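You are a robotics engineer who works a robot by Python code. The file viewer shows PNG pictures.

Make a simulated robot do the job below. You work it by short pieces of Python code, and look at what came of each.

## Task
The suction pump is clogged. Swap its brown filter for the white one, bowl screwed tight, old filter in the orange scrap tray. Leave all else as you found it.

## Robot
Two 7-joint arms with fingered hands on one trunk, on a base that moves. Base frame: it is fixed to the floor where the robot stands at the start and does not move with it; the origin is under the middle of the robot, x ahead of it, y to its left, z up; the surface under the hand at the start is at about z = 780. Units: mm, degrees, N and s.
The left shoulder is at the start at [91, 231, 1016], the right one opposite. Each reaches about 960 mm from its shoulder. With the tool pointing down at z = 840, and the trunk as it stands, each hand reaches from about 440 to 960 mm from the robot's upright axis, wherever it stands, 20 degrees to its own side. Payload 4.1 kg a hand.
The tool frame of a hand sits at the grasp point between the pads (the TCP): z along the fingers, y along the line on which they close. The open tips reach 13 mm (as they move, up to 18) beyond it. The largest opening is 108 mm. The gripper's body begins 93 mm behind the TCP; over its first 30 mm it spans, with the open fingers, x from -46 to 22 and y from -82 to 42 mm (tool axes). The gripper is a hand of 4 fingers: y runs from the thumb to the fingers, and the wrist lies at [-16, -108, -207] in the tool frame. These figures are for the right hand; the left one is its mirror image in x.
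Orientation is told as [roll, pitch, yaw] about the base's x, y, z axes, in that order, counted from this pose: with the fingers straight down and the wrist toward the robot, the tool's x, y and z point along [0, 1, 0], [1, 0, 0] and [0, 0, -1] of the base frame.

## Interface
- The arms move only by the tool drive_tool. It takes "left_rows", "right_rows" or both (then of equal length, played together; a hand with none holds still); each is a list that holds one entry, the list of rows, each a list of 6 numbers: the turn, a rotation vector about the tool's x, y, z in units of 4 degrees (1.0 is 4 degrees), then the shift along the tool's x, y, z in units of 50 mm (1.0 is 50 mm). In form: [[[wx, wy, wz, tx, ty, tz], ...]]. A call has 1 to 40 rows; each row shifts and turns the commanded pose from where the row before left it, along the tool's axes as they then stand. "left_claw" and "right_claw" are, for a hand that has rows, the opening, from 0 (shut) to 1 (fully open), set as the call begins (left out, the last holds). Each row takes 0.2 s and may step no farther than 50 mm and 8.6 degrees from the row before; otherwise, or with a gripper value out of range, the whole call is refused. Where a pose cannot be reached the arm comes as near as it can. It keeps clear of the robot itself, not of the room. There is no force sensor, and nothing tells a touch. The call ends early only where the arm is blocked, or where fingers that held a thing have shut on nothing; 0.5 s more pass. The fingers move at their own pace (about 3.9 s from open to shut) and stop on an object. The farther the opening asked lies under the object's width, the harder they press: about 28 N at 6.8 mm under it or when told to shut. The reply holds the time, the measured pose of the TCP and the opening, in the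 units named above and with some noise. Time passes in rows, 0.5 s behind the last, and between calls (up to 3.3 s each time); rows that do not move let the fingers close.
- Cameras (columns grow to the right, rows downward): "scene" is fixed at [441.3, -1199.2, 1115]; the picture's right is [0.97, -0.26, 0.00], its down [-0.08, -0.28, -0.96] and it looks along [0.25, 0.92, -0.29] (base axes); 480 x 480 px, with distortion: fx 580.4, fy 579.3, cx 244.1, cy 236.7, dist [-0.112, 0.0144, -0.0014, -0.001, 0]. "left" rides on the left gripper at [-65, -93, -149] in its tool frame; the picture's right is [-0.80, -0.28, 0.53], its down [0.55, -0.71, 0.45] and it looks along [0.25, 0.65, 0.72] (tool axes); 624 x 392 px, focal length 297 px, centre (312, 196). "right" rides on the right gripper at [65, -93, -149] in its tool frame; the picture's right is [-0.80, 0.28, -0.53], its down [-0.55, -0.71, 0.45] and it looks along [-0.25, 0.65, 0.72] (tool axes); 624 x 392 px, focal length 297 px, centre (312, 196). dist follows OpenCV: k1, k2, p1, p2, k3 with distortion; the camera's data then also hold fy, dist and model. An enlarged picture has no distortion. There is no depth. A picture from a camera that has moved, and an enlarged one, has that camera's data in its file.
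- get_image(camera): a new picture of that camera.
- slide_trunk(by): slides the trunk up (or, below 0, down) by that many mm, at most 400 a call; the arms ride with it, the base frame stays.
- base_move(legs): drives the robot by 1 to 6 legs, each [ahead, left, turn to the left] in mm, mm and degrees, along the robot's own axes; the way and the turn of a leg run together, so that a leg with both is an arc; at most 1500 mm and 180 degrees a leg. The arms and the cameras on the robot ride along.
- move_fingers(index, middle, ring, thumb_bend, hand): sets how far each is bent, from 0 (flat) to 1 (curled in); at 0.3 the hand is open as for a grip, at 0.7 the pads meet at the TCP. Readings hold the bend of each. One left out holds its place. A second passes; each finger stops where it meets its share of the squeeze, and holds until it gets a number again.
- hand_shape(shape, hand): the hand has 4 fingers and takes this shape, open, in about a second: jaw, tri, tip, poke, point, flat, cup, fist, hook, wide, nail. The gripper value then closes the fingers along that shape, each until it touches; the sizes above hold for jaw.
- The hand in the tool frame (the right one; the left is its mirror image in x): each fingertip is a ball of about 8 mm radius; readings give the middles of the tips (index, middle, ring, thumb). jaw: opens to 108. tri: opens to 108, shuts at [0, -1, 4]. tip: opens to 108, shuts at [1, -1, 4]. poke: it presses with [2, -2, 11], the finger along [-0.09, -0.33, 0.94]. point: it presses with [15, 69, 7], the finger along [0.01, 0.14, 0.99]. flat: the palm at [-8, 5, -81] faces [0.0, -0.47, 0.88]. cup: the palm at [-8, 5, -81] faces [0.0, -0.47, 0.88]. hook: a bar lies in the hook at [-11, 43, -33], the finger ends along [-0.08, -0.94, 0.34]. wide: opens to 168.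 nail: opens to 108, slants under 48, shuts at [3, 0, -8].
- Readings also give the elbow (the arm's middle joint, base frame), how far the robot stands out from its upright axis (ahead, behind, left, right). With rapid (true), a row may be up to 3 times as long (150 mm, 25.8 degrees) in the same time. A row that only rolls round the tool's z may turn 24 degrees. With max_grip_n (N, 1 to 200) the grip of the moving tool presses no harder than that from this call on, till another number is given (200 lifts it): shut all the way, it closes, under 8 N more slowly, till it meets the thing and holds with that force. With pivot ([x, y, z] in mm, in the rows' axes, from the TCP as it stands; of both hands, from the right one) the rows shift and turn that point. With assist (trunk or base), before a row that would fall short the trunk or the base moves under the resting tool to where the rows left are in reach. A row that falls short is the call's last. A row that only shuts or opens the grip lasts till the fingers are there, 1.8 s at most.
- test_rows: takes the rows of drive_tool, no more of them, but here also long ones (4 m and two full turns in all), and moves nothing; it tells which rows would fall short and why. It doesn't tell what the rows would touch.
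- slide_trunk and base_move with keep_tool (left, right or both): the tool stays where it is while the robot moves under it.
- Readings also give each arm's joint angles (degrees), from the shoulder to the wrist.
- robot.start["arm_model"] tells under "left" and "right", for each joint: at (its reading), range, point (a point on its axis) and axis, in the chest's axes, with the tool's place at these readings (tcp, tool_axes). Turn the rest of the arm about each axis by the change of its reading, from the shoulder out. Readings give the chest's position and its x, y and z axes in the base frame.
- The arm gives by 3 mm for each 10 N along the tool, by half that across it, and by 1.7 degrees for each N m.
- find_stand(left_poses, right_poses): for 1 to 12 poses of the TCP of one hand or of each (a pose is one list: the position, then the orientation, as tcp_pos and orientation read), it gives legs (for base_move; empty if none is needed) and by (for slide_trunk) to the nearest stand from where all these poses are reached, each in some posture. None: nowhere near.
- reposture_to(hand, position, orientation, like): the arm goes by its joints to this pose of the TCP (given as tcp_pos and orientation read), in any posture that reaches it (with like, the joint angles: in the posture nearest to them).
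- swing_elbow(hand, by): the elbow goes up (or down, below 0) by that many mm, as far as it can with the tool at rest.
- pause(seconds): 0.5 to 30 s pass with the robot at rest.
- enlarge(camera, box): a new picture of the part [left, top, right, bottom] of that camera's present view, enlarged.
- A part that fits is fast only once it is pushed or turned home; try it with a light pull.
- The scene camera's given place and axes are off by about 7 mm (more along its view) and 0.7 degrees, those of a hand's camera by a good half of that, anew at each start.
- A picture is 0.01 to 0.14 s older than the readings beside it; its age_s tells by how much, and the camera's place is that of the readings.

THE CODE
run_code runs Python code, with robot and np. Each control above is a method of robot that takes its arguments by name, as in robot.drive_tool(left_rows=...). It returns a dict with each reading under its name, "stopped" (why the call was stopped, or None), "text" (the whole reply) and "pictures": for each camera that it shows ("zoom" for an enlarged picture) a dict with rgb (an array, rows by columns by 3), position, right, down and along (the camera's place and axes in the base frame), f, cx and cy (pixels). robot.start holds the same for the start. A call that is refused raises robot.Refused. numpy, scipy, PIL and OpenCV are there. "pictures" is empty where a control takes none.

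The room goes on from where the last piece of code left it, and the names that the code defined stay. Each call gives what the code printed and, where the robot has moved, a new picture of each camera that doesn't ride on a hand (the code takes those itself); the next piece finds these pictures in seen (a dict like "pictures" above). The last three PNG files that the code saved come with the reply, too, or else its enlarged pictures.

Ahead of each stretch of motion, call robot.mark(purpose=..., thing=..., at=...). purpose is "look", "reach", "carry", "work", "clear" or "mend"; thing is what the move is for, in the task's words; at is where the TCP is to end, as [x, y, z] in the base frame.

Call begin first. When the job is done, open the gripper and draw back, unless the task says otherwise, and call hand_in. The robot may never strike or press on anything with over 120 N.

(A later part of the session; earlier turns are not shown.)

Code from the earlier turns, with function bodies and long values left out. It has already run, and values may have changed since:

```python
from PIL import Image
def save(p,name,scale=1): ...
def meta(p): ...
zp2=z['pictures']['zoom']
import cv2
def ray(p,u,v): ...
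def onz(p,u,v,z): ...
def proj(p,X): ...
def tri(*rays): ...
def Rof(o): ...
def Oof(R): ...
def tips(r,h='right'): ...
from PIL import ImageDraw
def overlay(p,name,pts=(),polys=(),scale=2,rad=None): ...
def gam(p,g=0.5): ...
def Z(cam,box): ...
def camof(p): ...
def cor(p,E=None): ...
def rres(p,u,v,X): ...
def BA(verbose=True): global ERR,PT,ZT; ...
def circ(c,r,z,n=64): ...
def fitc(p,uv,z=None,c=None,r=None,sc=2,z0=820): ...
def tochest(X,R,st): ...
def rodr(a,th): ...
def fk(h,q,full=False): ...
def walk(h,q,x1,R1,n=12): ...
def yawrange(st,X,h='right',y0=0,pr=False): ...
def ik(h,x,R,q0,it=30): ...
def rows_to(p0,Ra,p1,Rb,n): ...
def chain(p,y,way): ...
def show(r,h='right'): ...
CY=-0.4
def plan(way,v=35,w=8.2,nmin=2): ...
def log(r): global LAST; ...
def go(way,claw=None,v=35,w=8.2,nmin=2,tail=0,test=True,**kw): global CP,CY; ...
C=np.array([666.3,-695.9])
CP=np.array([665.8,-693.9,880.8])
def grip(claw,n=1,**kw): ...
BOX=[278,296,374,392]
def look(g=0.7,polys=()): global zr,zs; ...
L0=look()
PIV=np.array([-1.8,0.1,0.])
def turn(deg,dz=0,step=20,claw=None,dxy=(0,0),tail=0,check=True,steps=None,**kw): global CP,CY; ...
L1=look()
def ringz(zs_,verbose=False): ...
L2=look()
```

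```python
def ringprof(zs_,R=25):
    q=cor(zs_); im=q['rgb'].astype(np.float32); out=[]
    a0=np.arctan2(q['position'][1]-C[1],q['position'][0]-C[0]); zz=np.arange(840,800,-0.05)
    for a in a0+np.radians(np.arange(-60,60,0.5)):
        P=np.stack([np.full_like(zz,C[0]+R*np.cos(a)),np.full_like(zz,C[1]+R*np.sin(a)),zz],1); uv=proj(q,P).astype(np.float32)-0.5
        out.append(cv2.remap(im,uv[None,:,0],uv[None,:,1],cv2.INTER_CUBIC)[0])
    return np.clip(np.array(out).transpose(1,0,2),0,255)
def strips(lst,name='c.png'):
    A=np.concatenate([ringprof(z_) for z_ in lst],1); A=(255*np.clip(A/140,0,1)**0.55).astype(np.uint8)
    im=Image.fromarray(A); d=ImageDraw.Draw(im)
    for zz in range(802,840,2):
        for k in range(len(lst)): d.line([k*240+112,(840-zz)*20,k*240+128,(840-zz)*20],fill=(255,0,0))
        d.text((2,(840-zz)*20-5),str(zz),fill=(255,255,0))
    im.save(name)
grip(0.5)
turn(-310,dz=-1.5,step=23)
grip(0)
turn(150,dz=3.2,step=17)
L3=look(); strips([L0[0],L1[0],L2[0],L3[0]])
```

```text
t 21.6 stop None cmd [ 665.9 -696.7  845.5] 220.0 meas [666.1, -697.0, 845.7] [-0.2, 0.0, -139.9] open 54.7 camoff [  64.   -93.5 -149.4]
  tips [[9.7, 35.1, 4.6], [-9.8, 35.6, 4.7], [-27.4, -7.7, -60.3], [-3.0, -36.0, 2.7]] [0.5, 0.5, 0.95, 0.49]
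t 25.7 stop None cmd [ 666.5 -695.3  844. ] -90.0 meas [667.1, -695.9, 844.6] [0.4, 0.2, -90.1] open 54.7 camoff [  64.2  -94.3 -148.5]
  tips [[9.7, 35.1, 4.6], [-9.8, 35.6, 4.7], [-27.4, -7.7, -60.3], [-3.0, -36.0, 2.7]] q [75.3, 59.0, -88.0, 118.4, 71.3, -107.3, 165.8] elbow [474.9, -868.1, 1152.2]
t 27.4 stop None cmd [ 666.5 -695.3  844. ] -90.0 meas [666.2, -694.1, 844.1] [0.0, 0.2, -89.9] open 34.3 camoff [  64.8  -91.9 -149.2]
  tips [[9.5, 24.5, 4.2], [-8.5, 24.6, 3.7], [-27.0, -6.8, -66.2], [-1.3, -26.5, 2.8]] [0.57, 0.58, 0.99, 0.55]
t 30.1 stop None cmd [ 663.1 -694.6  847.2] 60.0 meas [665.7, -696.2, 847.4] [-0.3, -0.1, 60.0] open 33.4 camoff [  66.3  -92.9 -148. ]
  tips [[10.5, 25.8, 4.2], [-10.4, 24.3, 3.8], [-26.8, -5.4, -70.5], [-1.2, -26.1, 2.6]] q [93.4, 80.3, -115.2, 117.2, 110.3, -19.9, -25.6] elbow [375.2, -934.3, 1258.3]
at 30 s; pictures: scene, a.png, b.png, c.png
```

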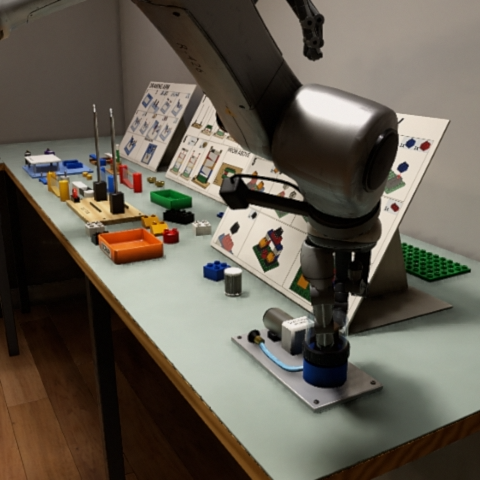

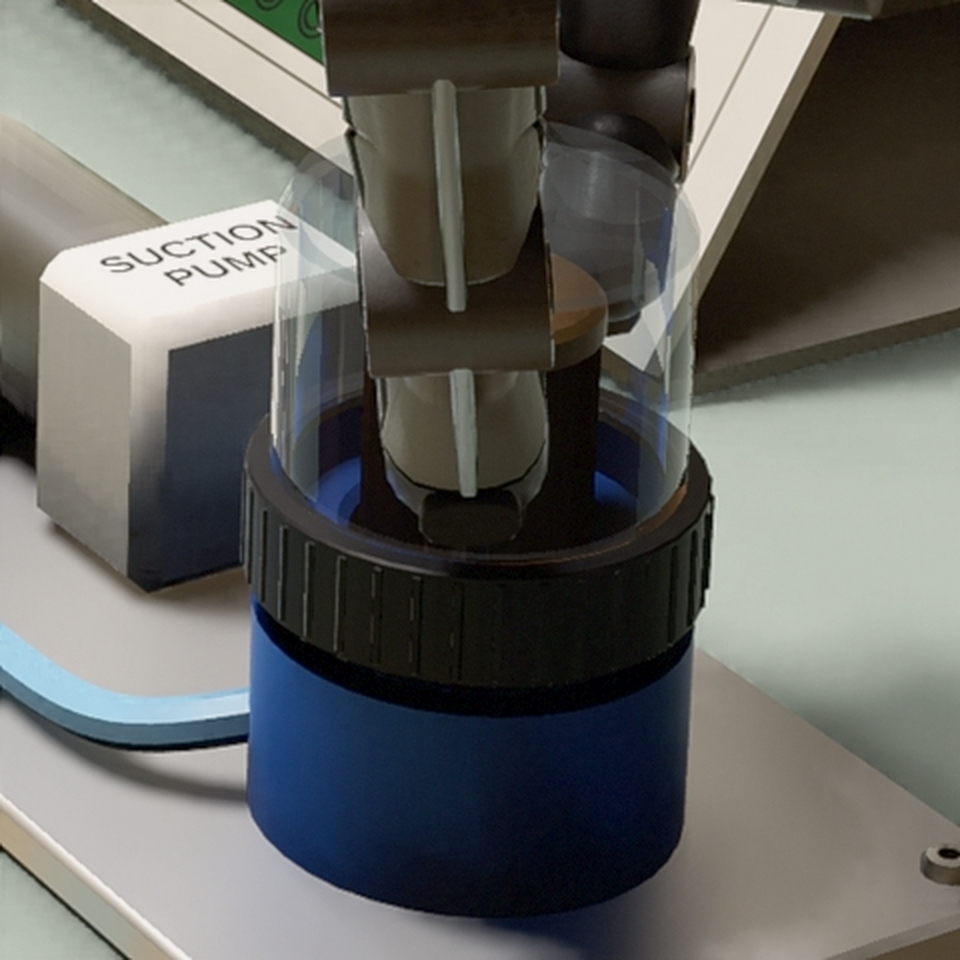

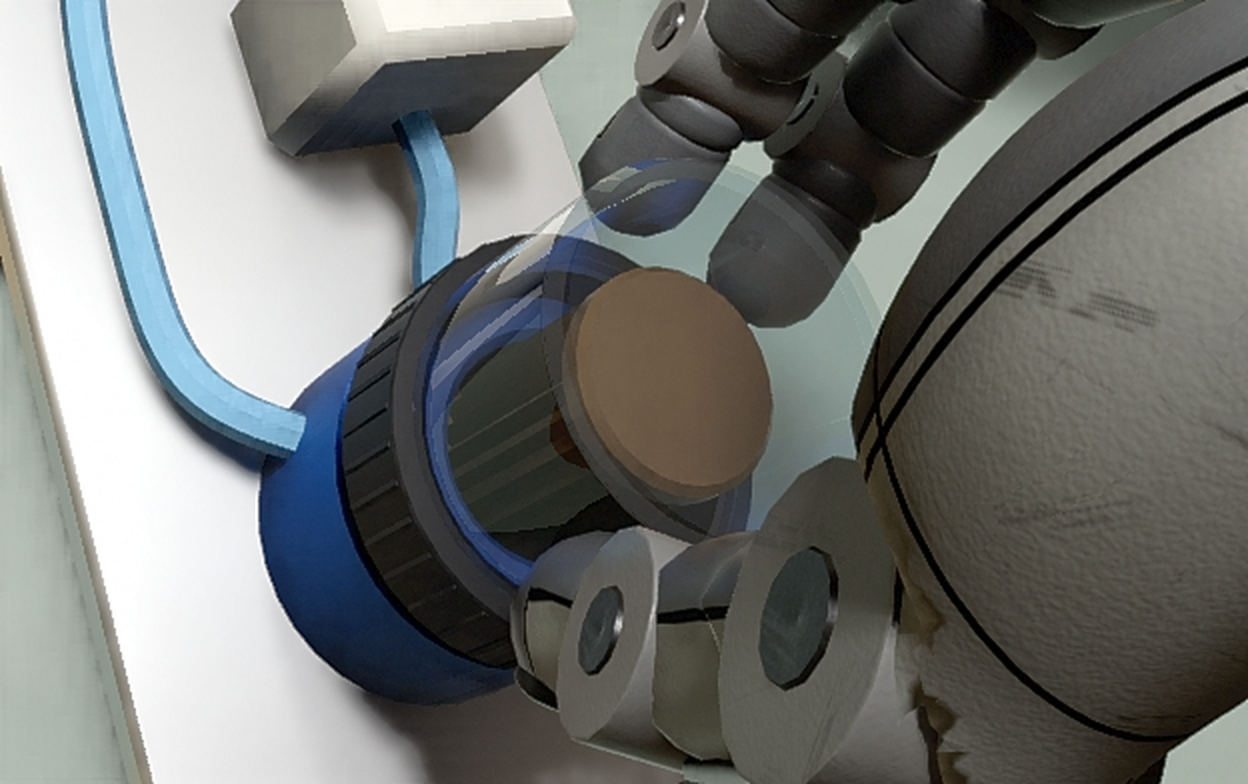

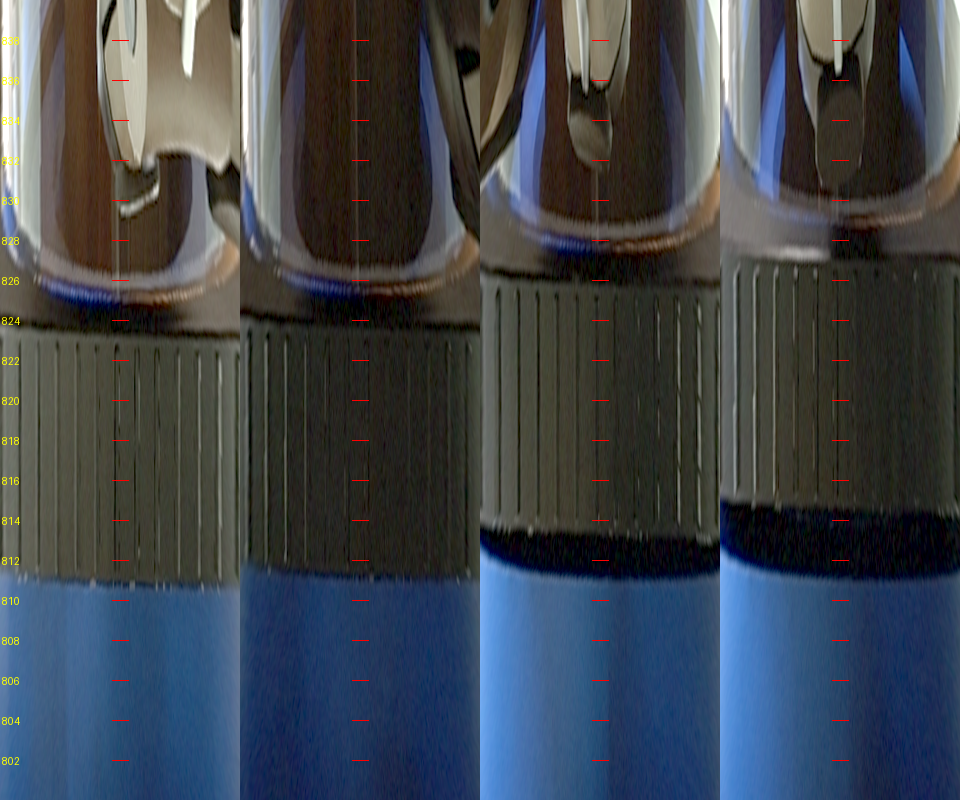

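```python
turn(105,dz=1.4,step=18,dxy=(0.8,-0.6))
L4=look(); strips([L0[0],L2[0],L3[0],L4[0]])
```

```text
t 31.8 stop None cmd [ 665.1 -697.8  848.6] 165.0 meas [665.8, -696.0, 846.9] [-0.7, -0.3, 165.2] open 33.2 camoff [  64.8  -93.8 -149.7]
  tips [[10.5, 24.3, 4.2], [-9.3, 25.2, 3.8], [-26.8, -5.4, -70.5], [-1.2, -26.1, 2.6]] q [80.7, 58.1, -87.5, 86.0, 126.7, -94.8, -126.1] elbow [484.5, -853.3, 1179.2]
at 32 s; pictures: scene, a.png, b.png, c.png
```

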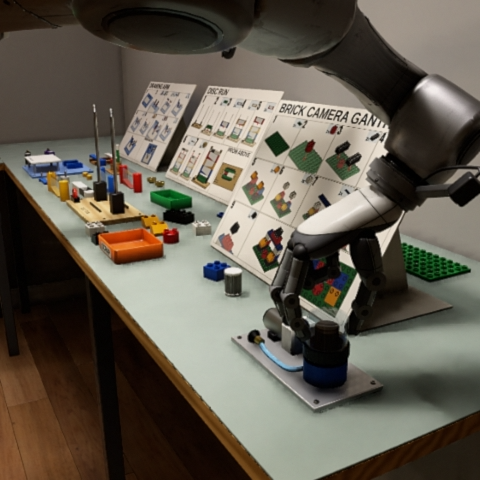

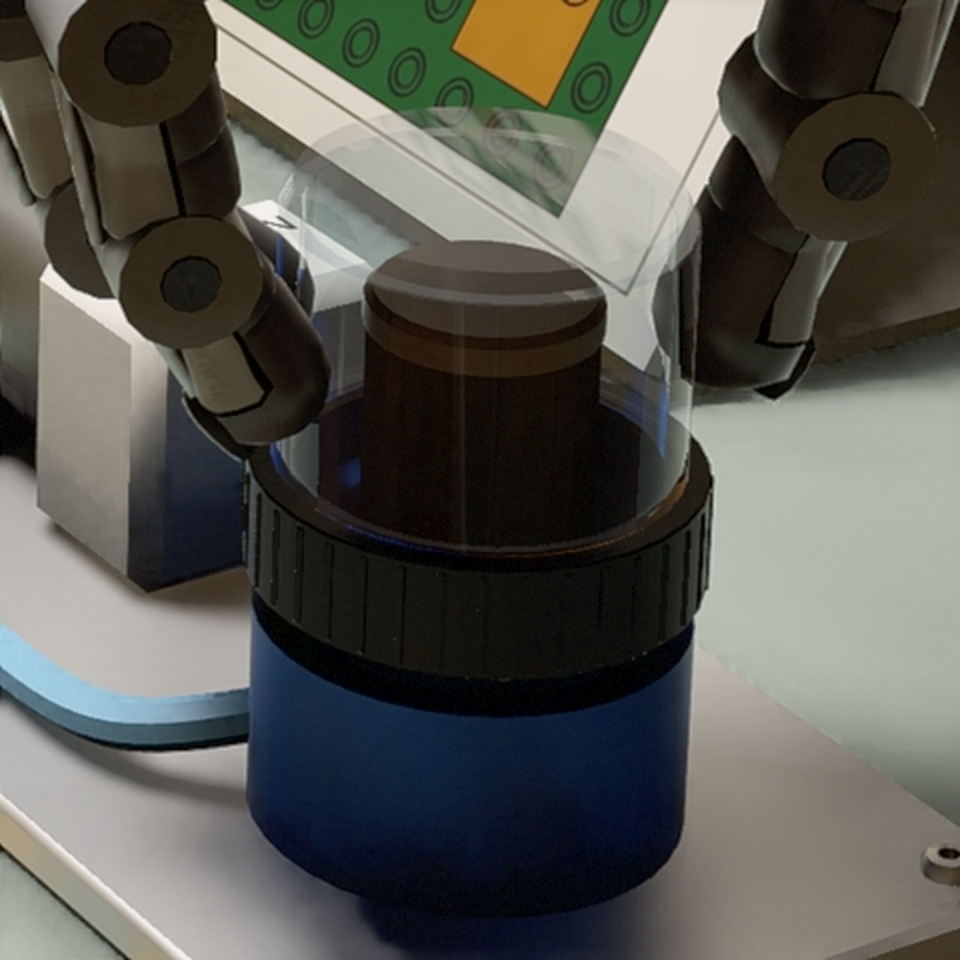

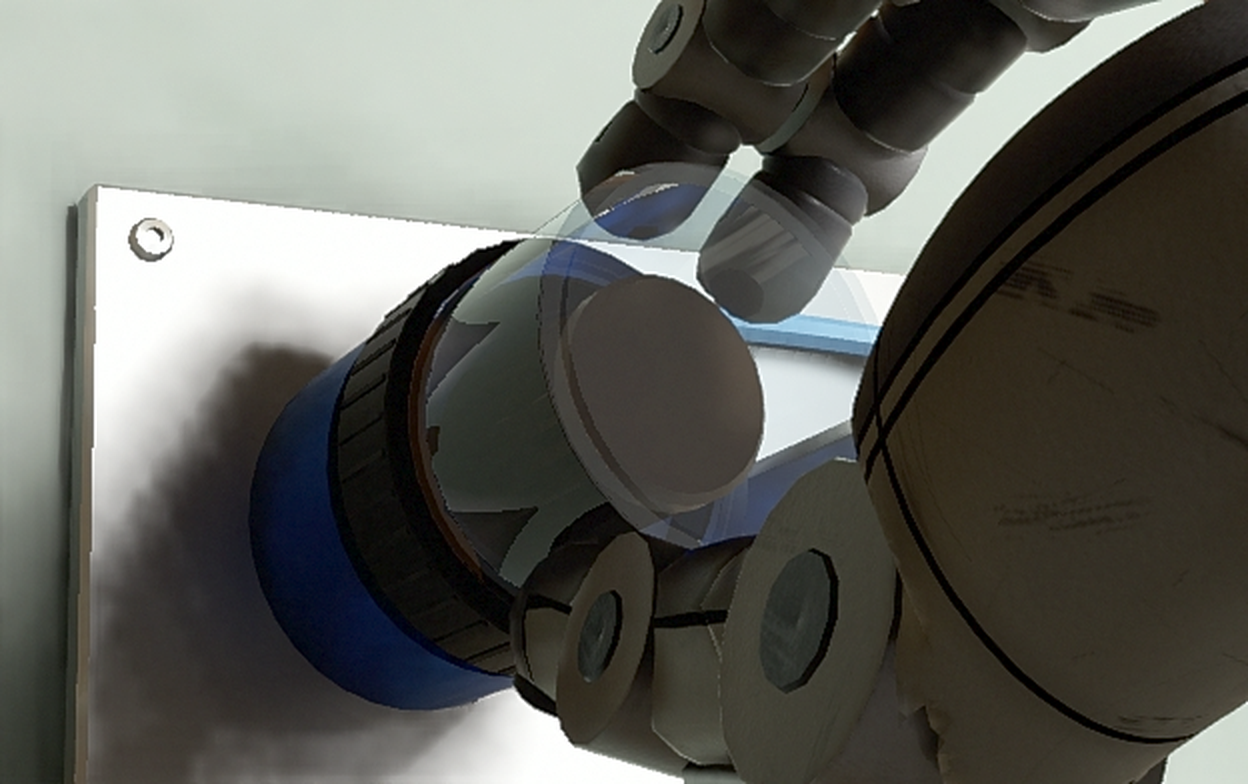

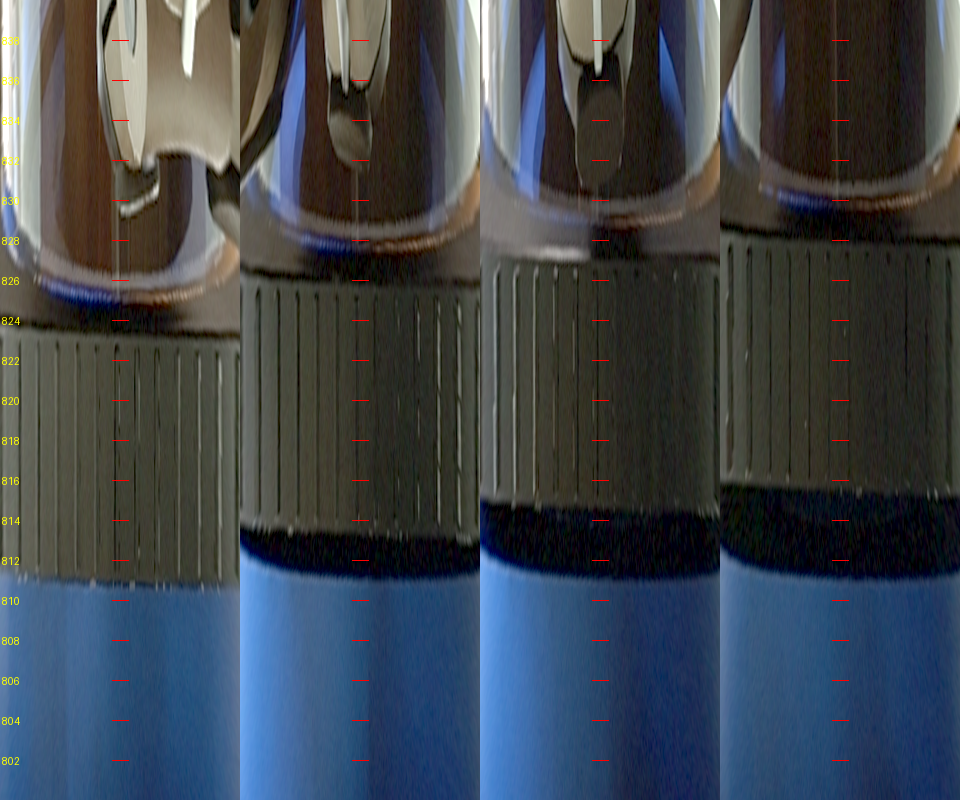

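```python
turn(58,dz=1.0,step=15)
L5=look(); strips([L0[0],L3[0],L4[0],L5[0]])
```

```text
t 33.1 stop None cmd [ 666.8 -697.2  849.6] 223.0 meas [665.4, -696.1, 847.4] [-0.9, 0.0, -136.7] open 32.6 camoff [  64.4  -92.2 -149.3]
  tips [[10.5, 24.3, 4.2], [-8.9, 23.8, 4.0], [-26.8, -5.4, -70.5], [-1.6, -26.6, 2.7]] q [83.6, 54.7, -92.0, 100.3, 103.4, -104.9, -163.2] elbow [498.0, -834.8, 1182.8]
at 33 s; pictures: scene, a.png, b.png, c.png
```

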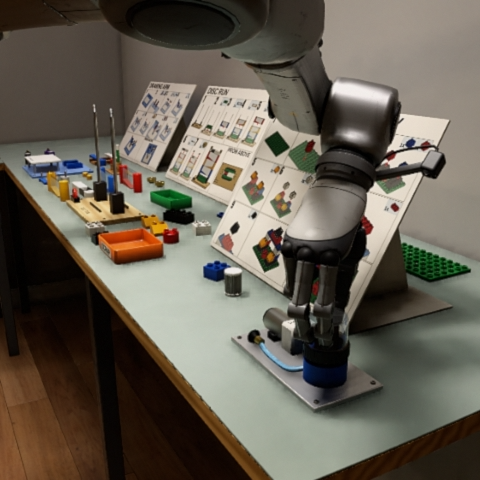

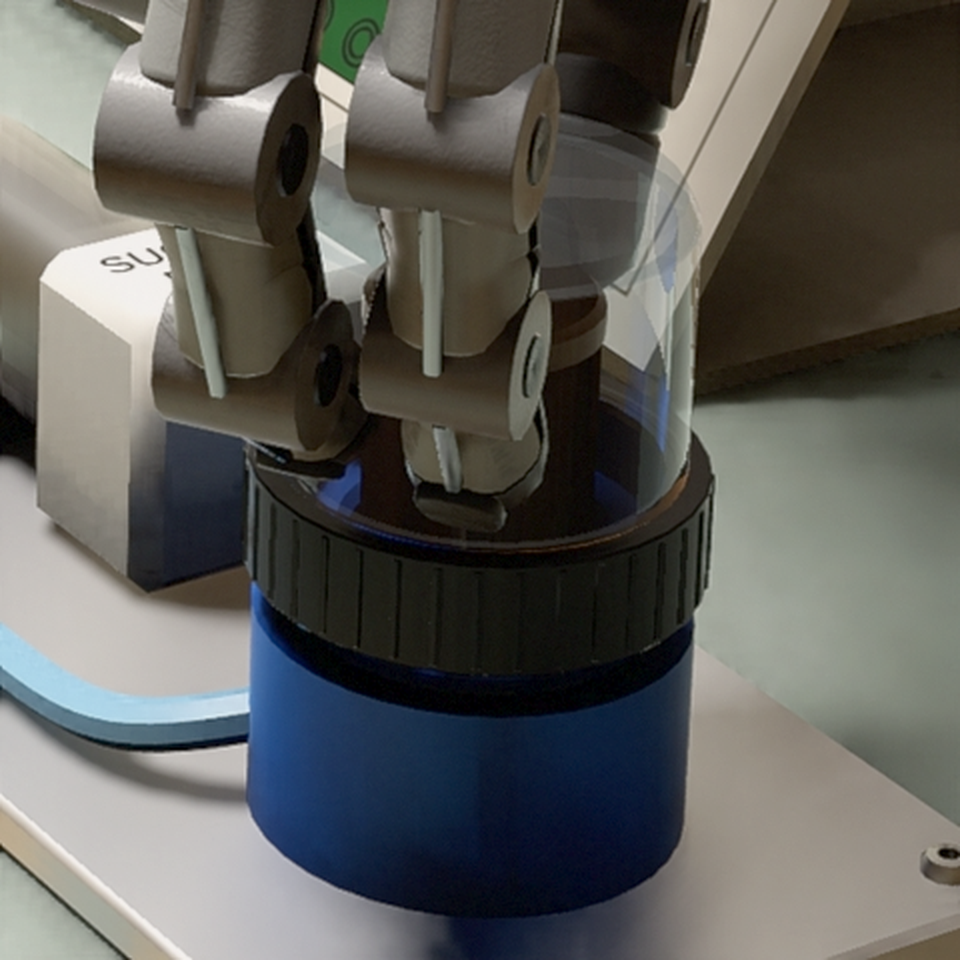

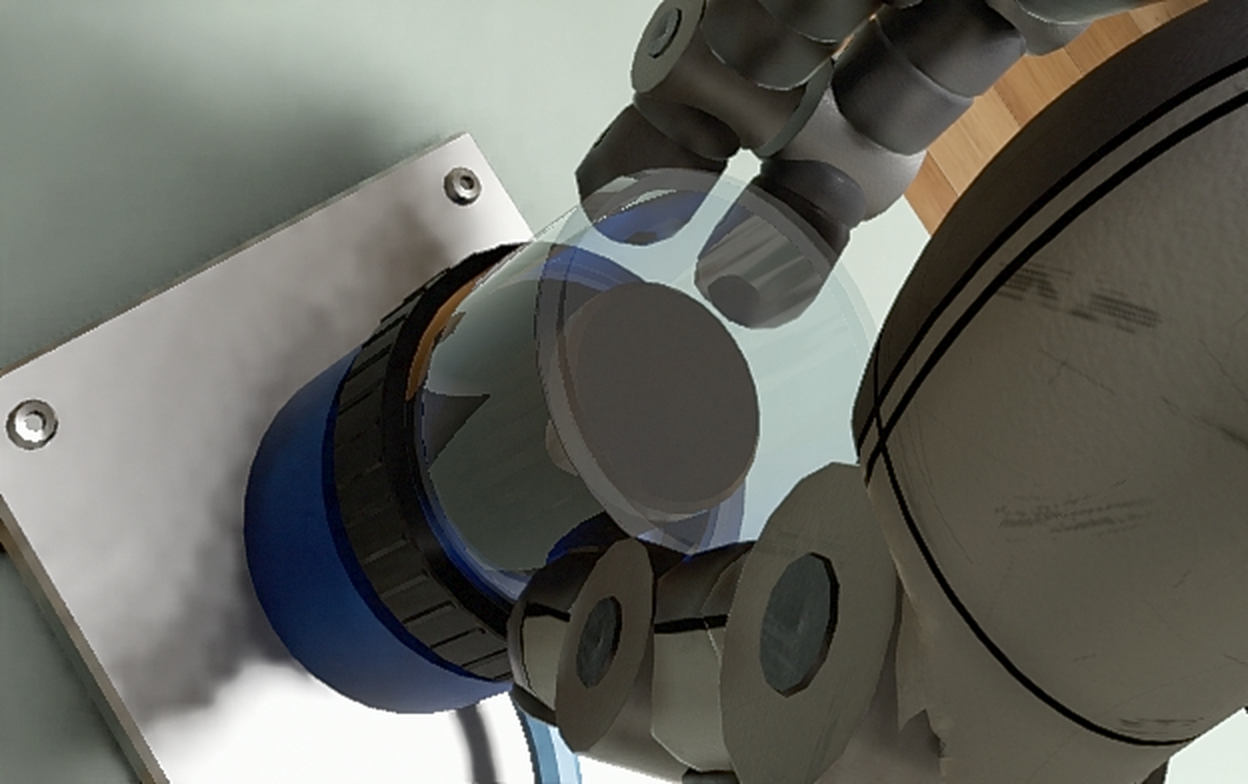

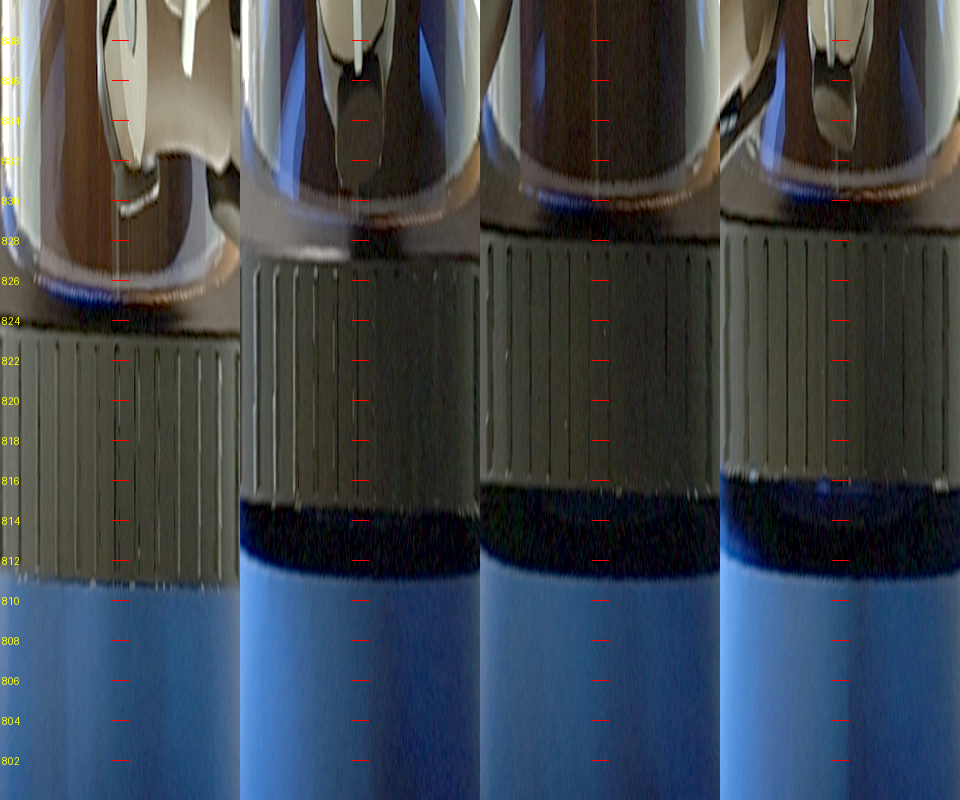

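```python
grip(0.5)
turn(-313,dz=-2.6,step=23)
grip(0)
turn(130,dz=3.6,step=17)
L6=look(); strips([L0[0],L4[0],L5[0],L6[0]])
```

```text
t 34.5 stop None cmd [ 666.8 -697.2  849.6] 223.0 meas [666.5, -698.8, 850.8] [-0.5, 0.0, -137.1] open 54.0 camoff [  63.8  -93.9 -148. ]
  tips [[9.4, 33.8, 4.0], [-8.8, 34.8, 3.3], [-27.1, -8.3, -60.5], [-2.7, -35.0, 3.1]] [0.5, 0.5, 0.96, 0.48]
t 38.2 stop None cmd [ 667.3 -695.9  847. ] -90.0 meas [666.4, -696.7, 847.0] [0.2, 0.2, -90.0] open 54.0 camoff [  64.3  -94.1 -148.9]
  tips [[9.4, 33.8, 4.0], [-8.8, 34.8, 3.3], [-26.3, -8.5, -59.7], [-2.7, -35.0, 3.1]] q [76.3, 59.5, -88.3, 118.8, 72.2, -107.1, 165.7] elbow [471.5, -870.5, 1156.7]
t 39.7 stop None cmd [ 667.3 -695.9  847. ] -90.0 meas [665.9, -696.5, 846.7] [-0.1, 0.2, -89.8] open 36.0 camoff [  65.1  -95.5 -149. ]
  tips [[9.7, 24.2, 3.7], [-9.7, 25.3, 3.5], [-27.0, -7.3, -63.8], [-0.8, -27.1, 2.2]] [0.58, 0.58, 0.98, 0.55]
t 41.8 stop None cmd [ 664.3 -694.7  850.6] 40.0 meas [665.8, -695.8, 848.6] [0.2, 0.2, 40.1] open 32.5 camoff [  65.6  -93.2 -148.8]
  tips [[9.6, 24.6, 4.3], [-9.9, 26.1, 4.2], [-26.5, -4.0, -70.8], [-0.8, -27.1, 2.2]] q [87.5, 83.6, -116.4, 123.1, 54.3, -18.4, 39.4] elbow [354.5, -954.3, 1239.5]
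at 42 s; pictures: scene, a.png, b.png, c.png
```

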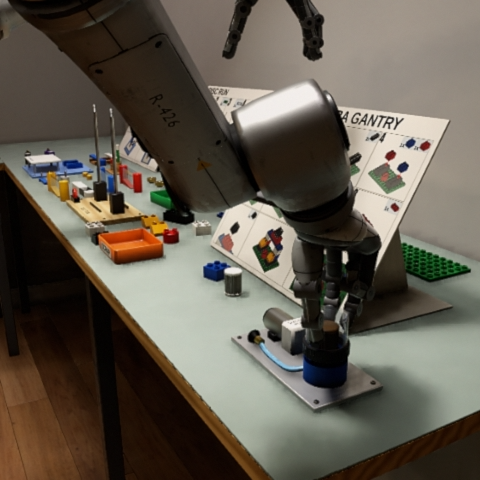

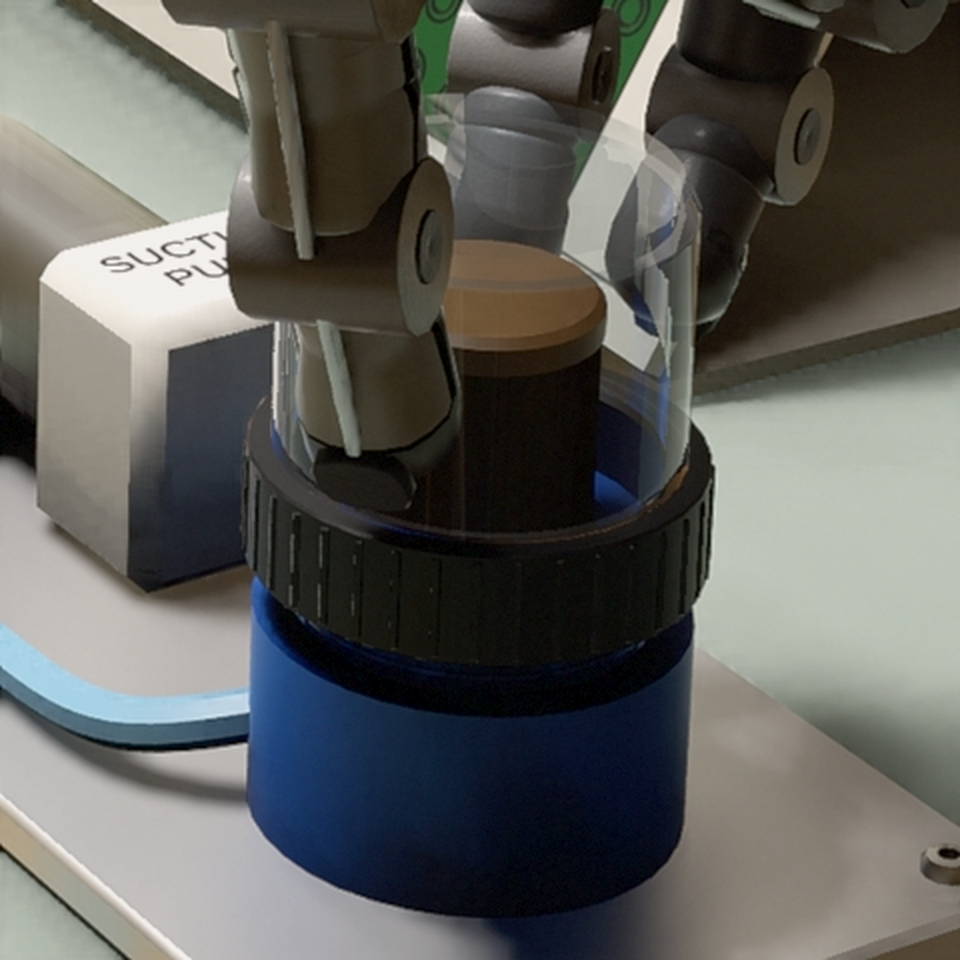

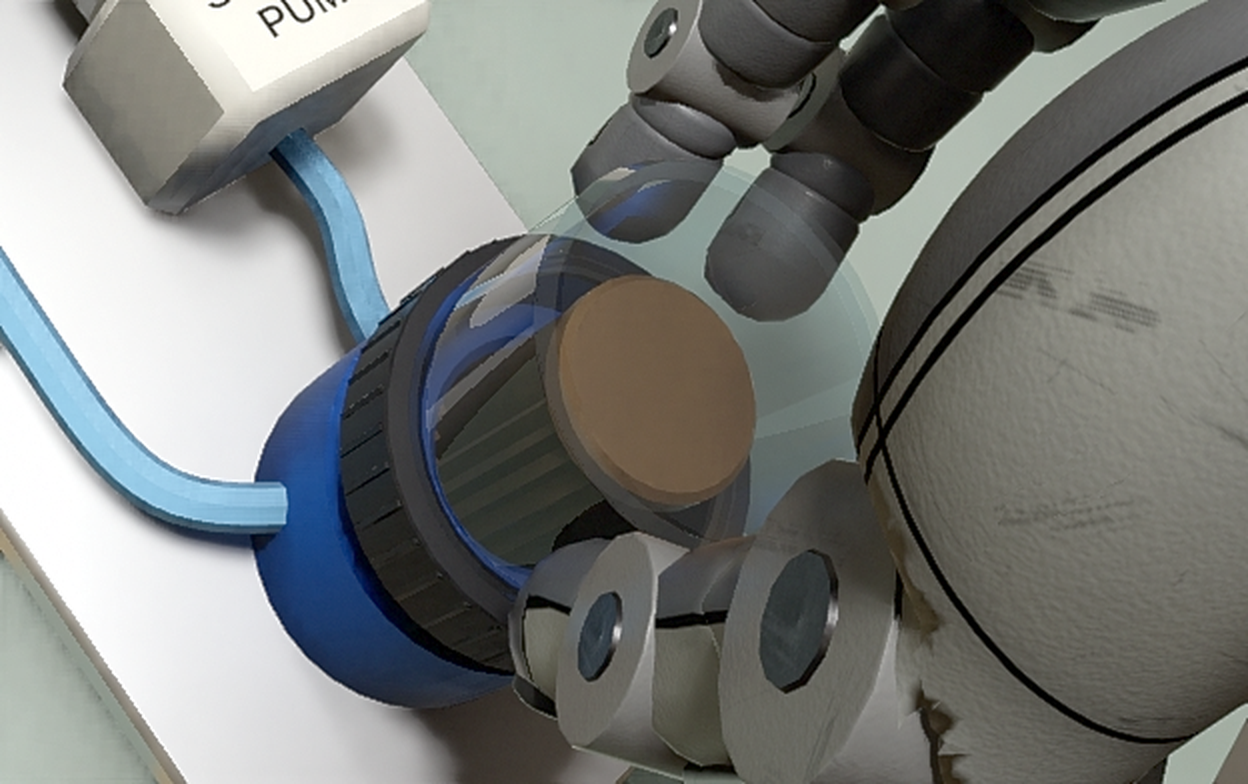

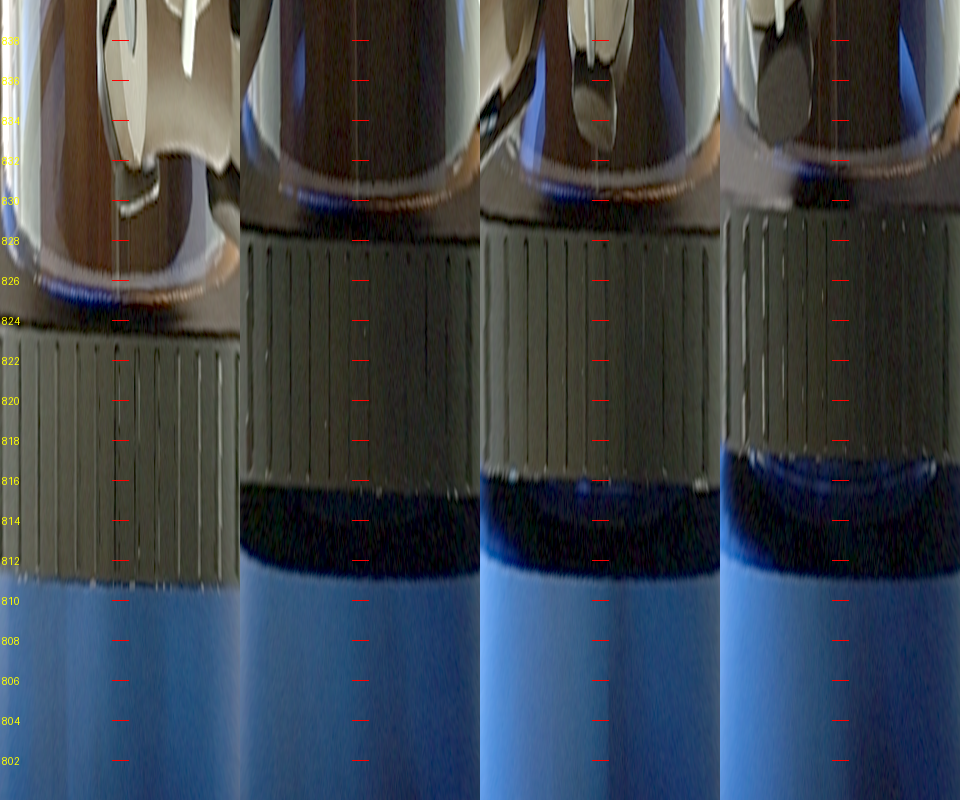

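```python
turn(90,dz=1.3,step=18,dxy=(0.4,0))
L7=look(); strips([L0[0],L5[0],L6[0],L7[0]])
```

```text
t 43.8 stop None cmd [ 664.6 -697.2  851.9] 130.0 meas [664.6, -696.4, 849.9] [-0.6, -0.4, 130.3] open 32.3 camoff [  65.2  -92.9 -149.8]
  tips [[8.9, 24.9, 4.0], [-9.8, 25.6, 4.8], [-26.5, -4.0, -70.8], [-0.8, -27.1, 2.2]] q [80.9, 66.0, -89.6, 89.5, 135.8, -76.9, -103.4] elbow [452.2, -891.2, 1196.0]
at 44 s; pictures: scene, a.png, b.png, c.png
```

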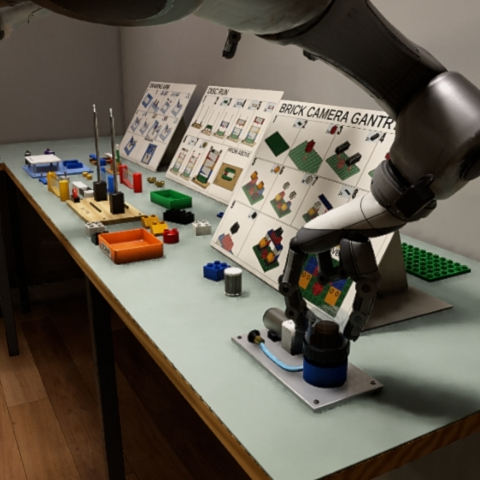

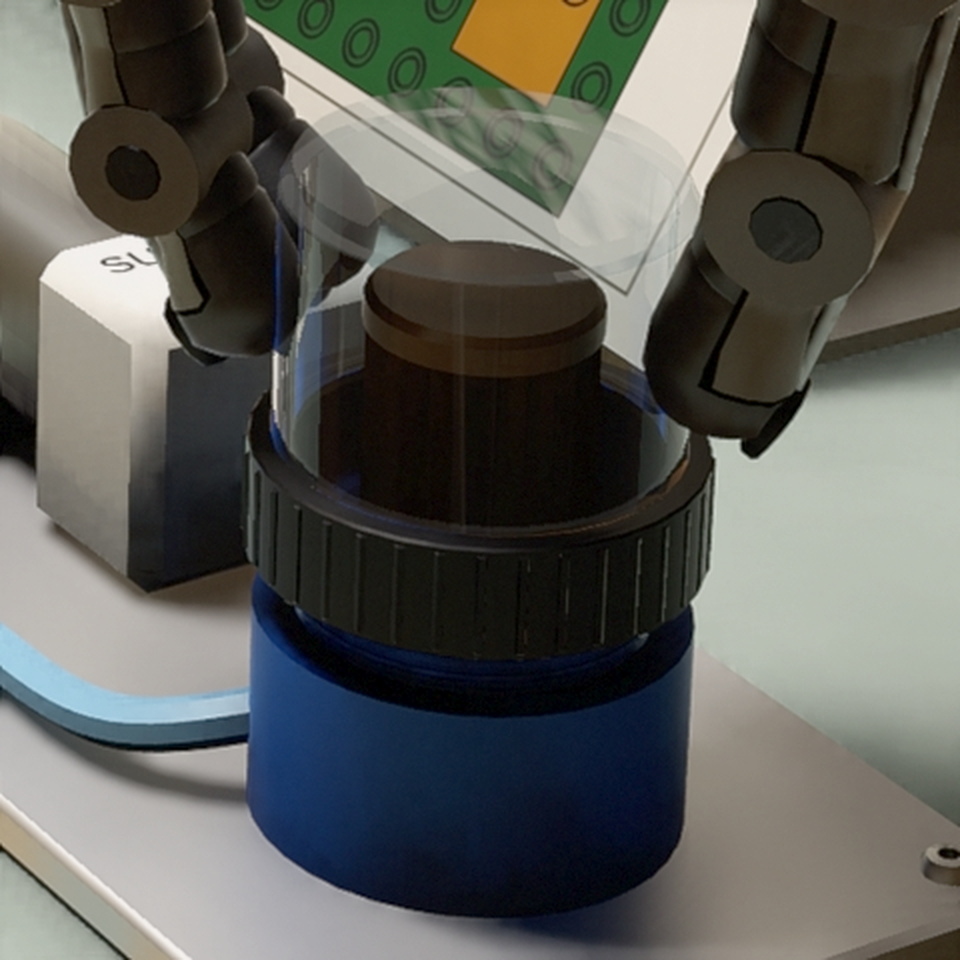

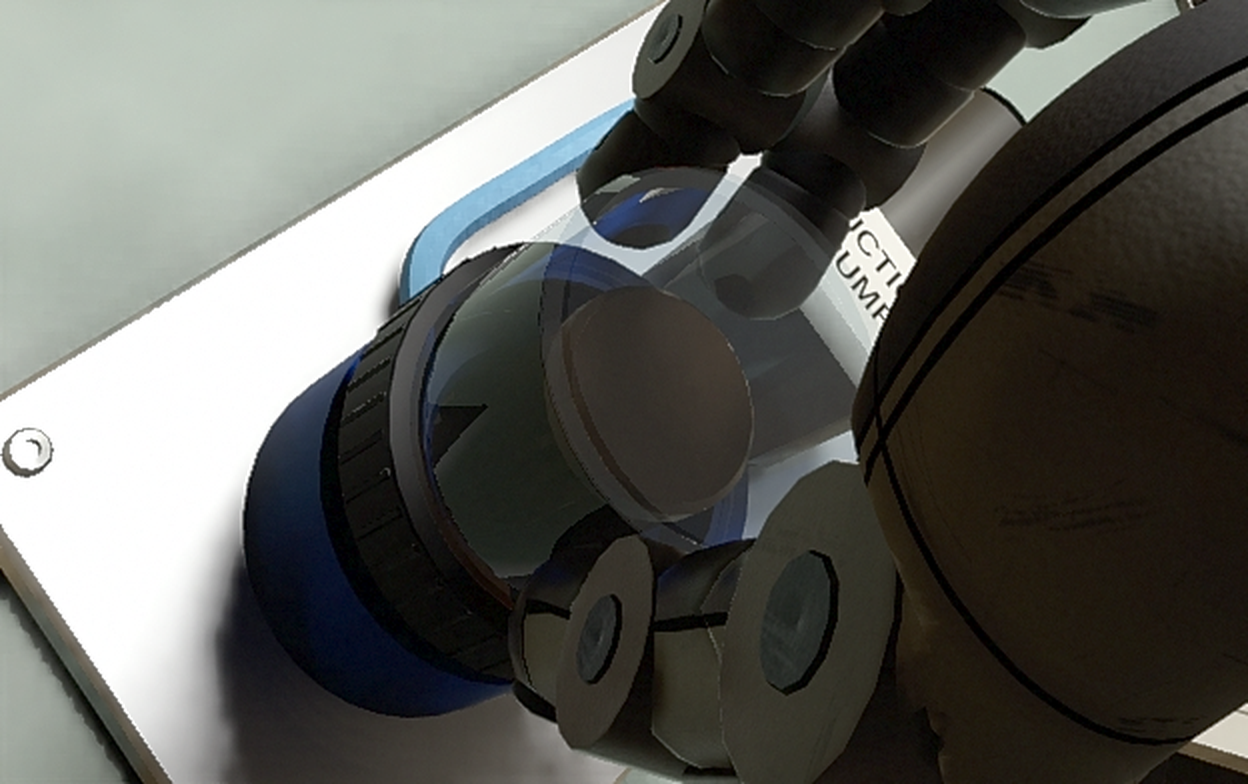

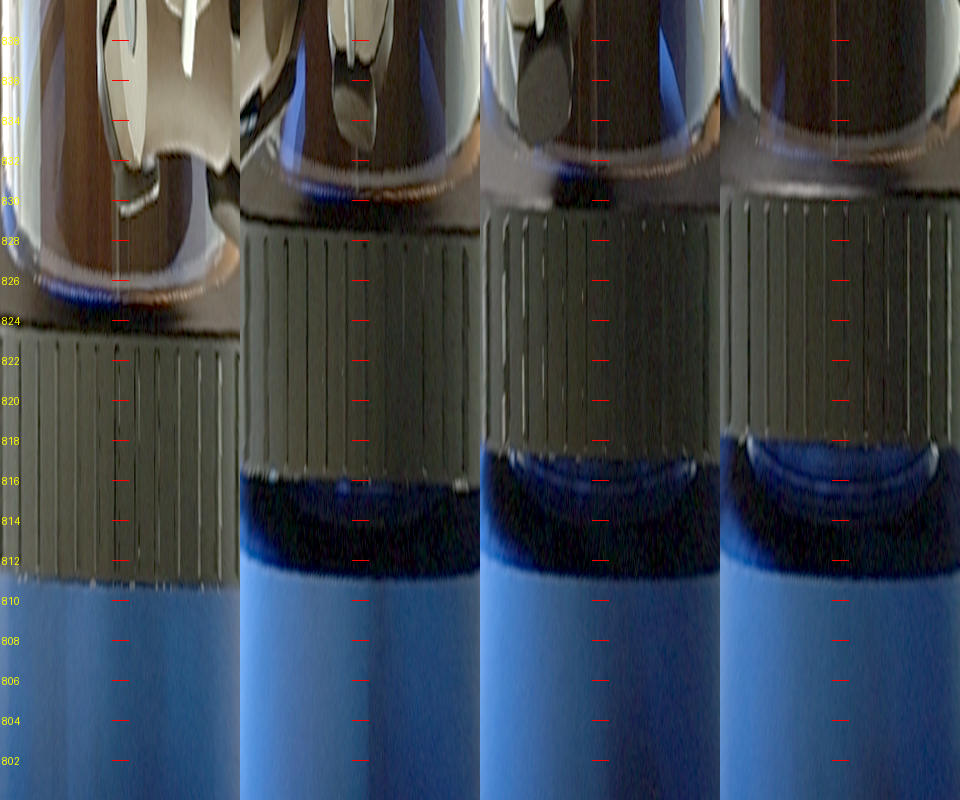

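```python
turn(95,dz=1.0,step=17,dxy=(0,0.4))
L8=look(); strips([L0[0],L6[0],L7[0],L8[0]])
```

```text
t 45.5 stop None cmd [ 667.2 -696.8  852.9] 225.0 meas [667.0, -696.5, 854.0] [-0.2, 0.0, -134.7] open 31.0 camoff [  66.2  -92.9 -149.4]
  tips [[9.6, 22.0, 4.3], [-9.1, 25.3, 4.2], [-26.5, -4.0, -70.8], [-0.8, -27.1, 2.2]] q [84.7, 54.9, -92.9, 101.5, 102.6, -104.9, -164.1] elbow [497.4, -835.0, 1190.7]
at 46 s; pictures: scene, a.png, b.png, c.png
```

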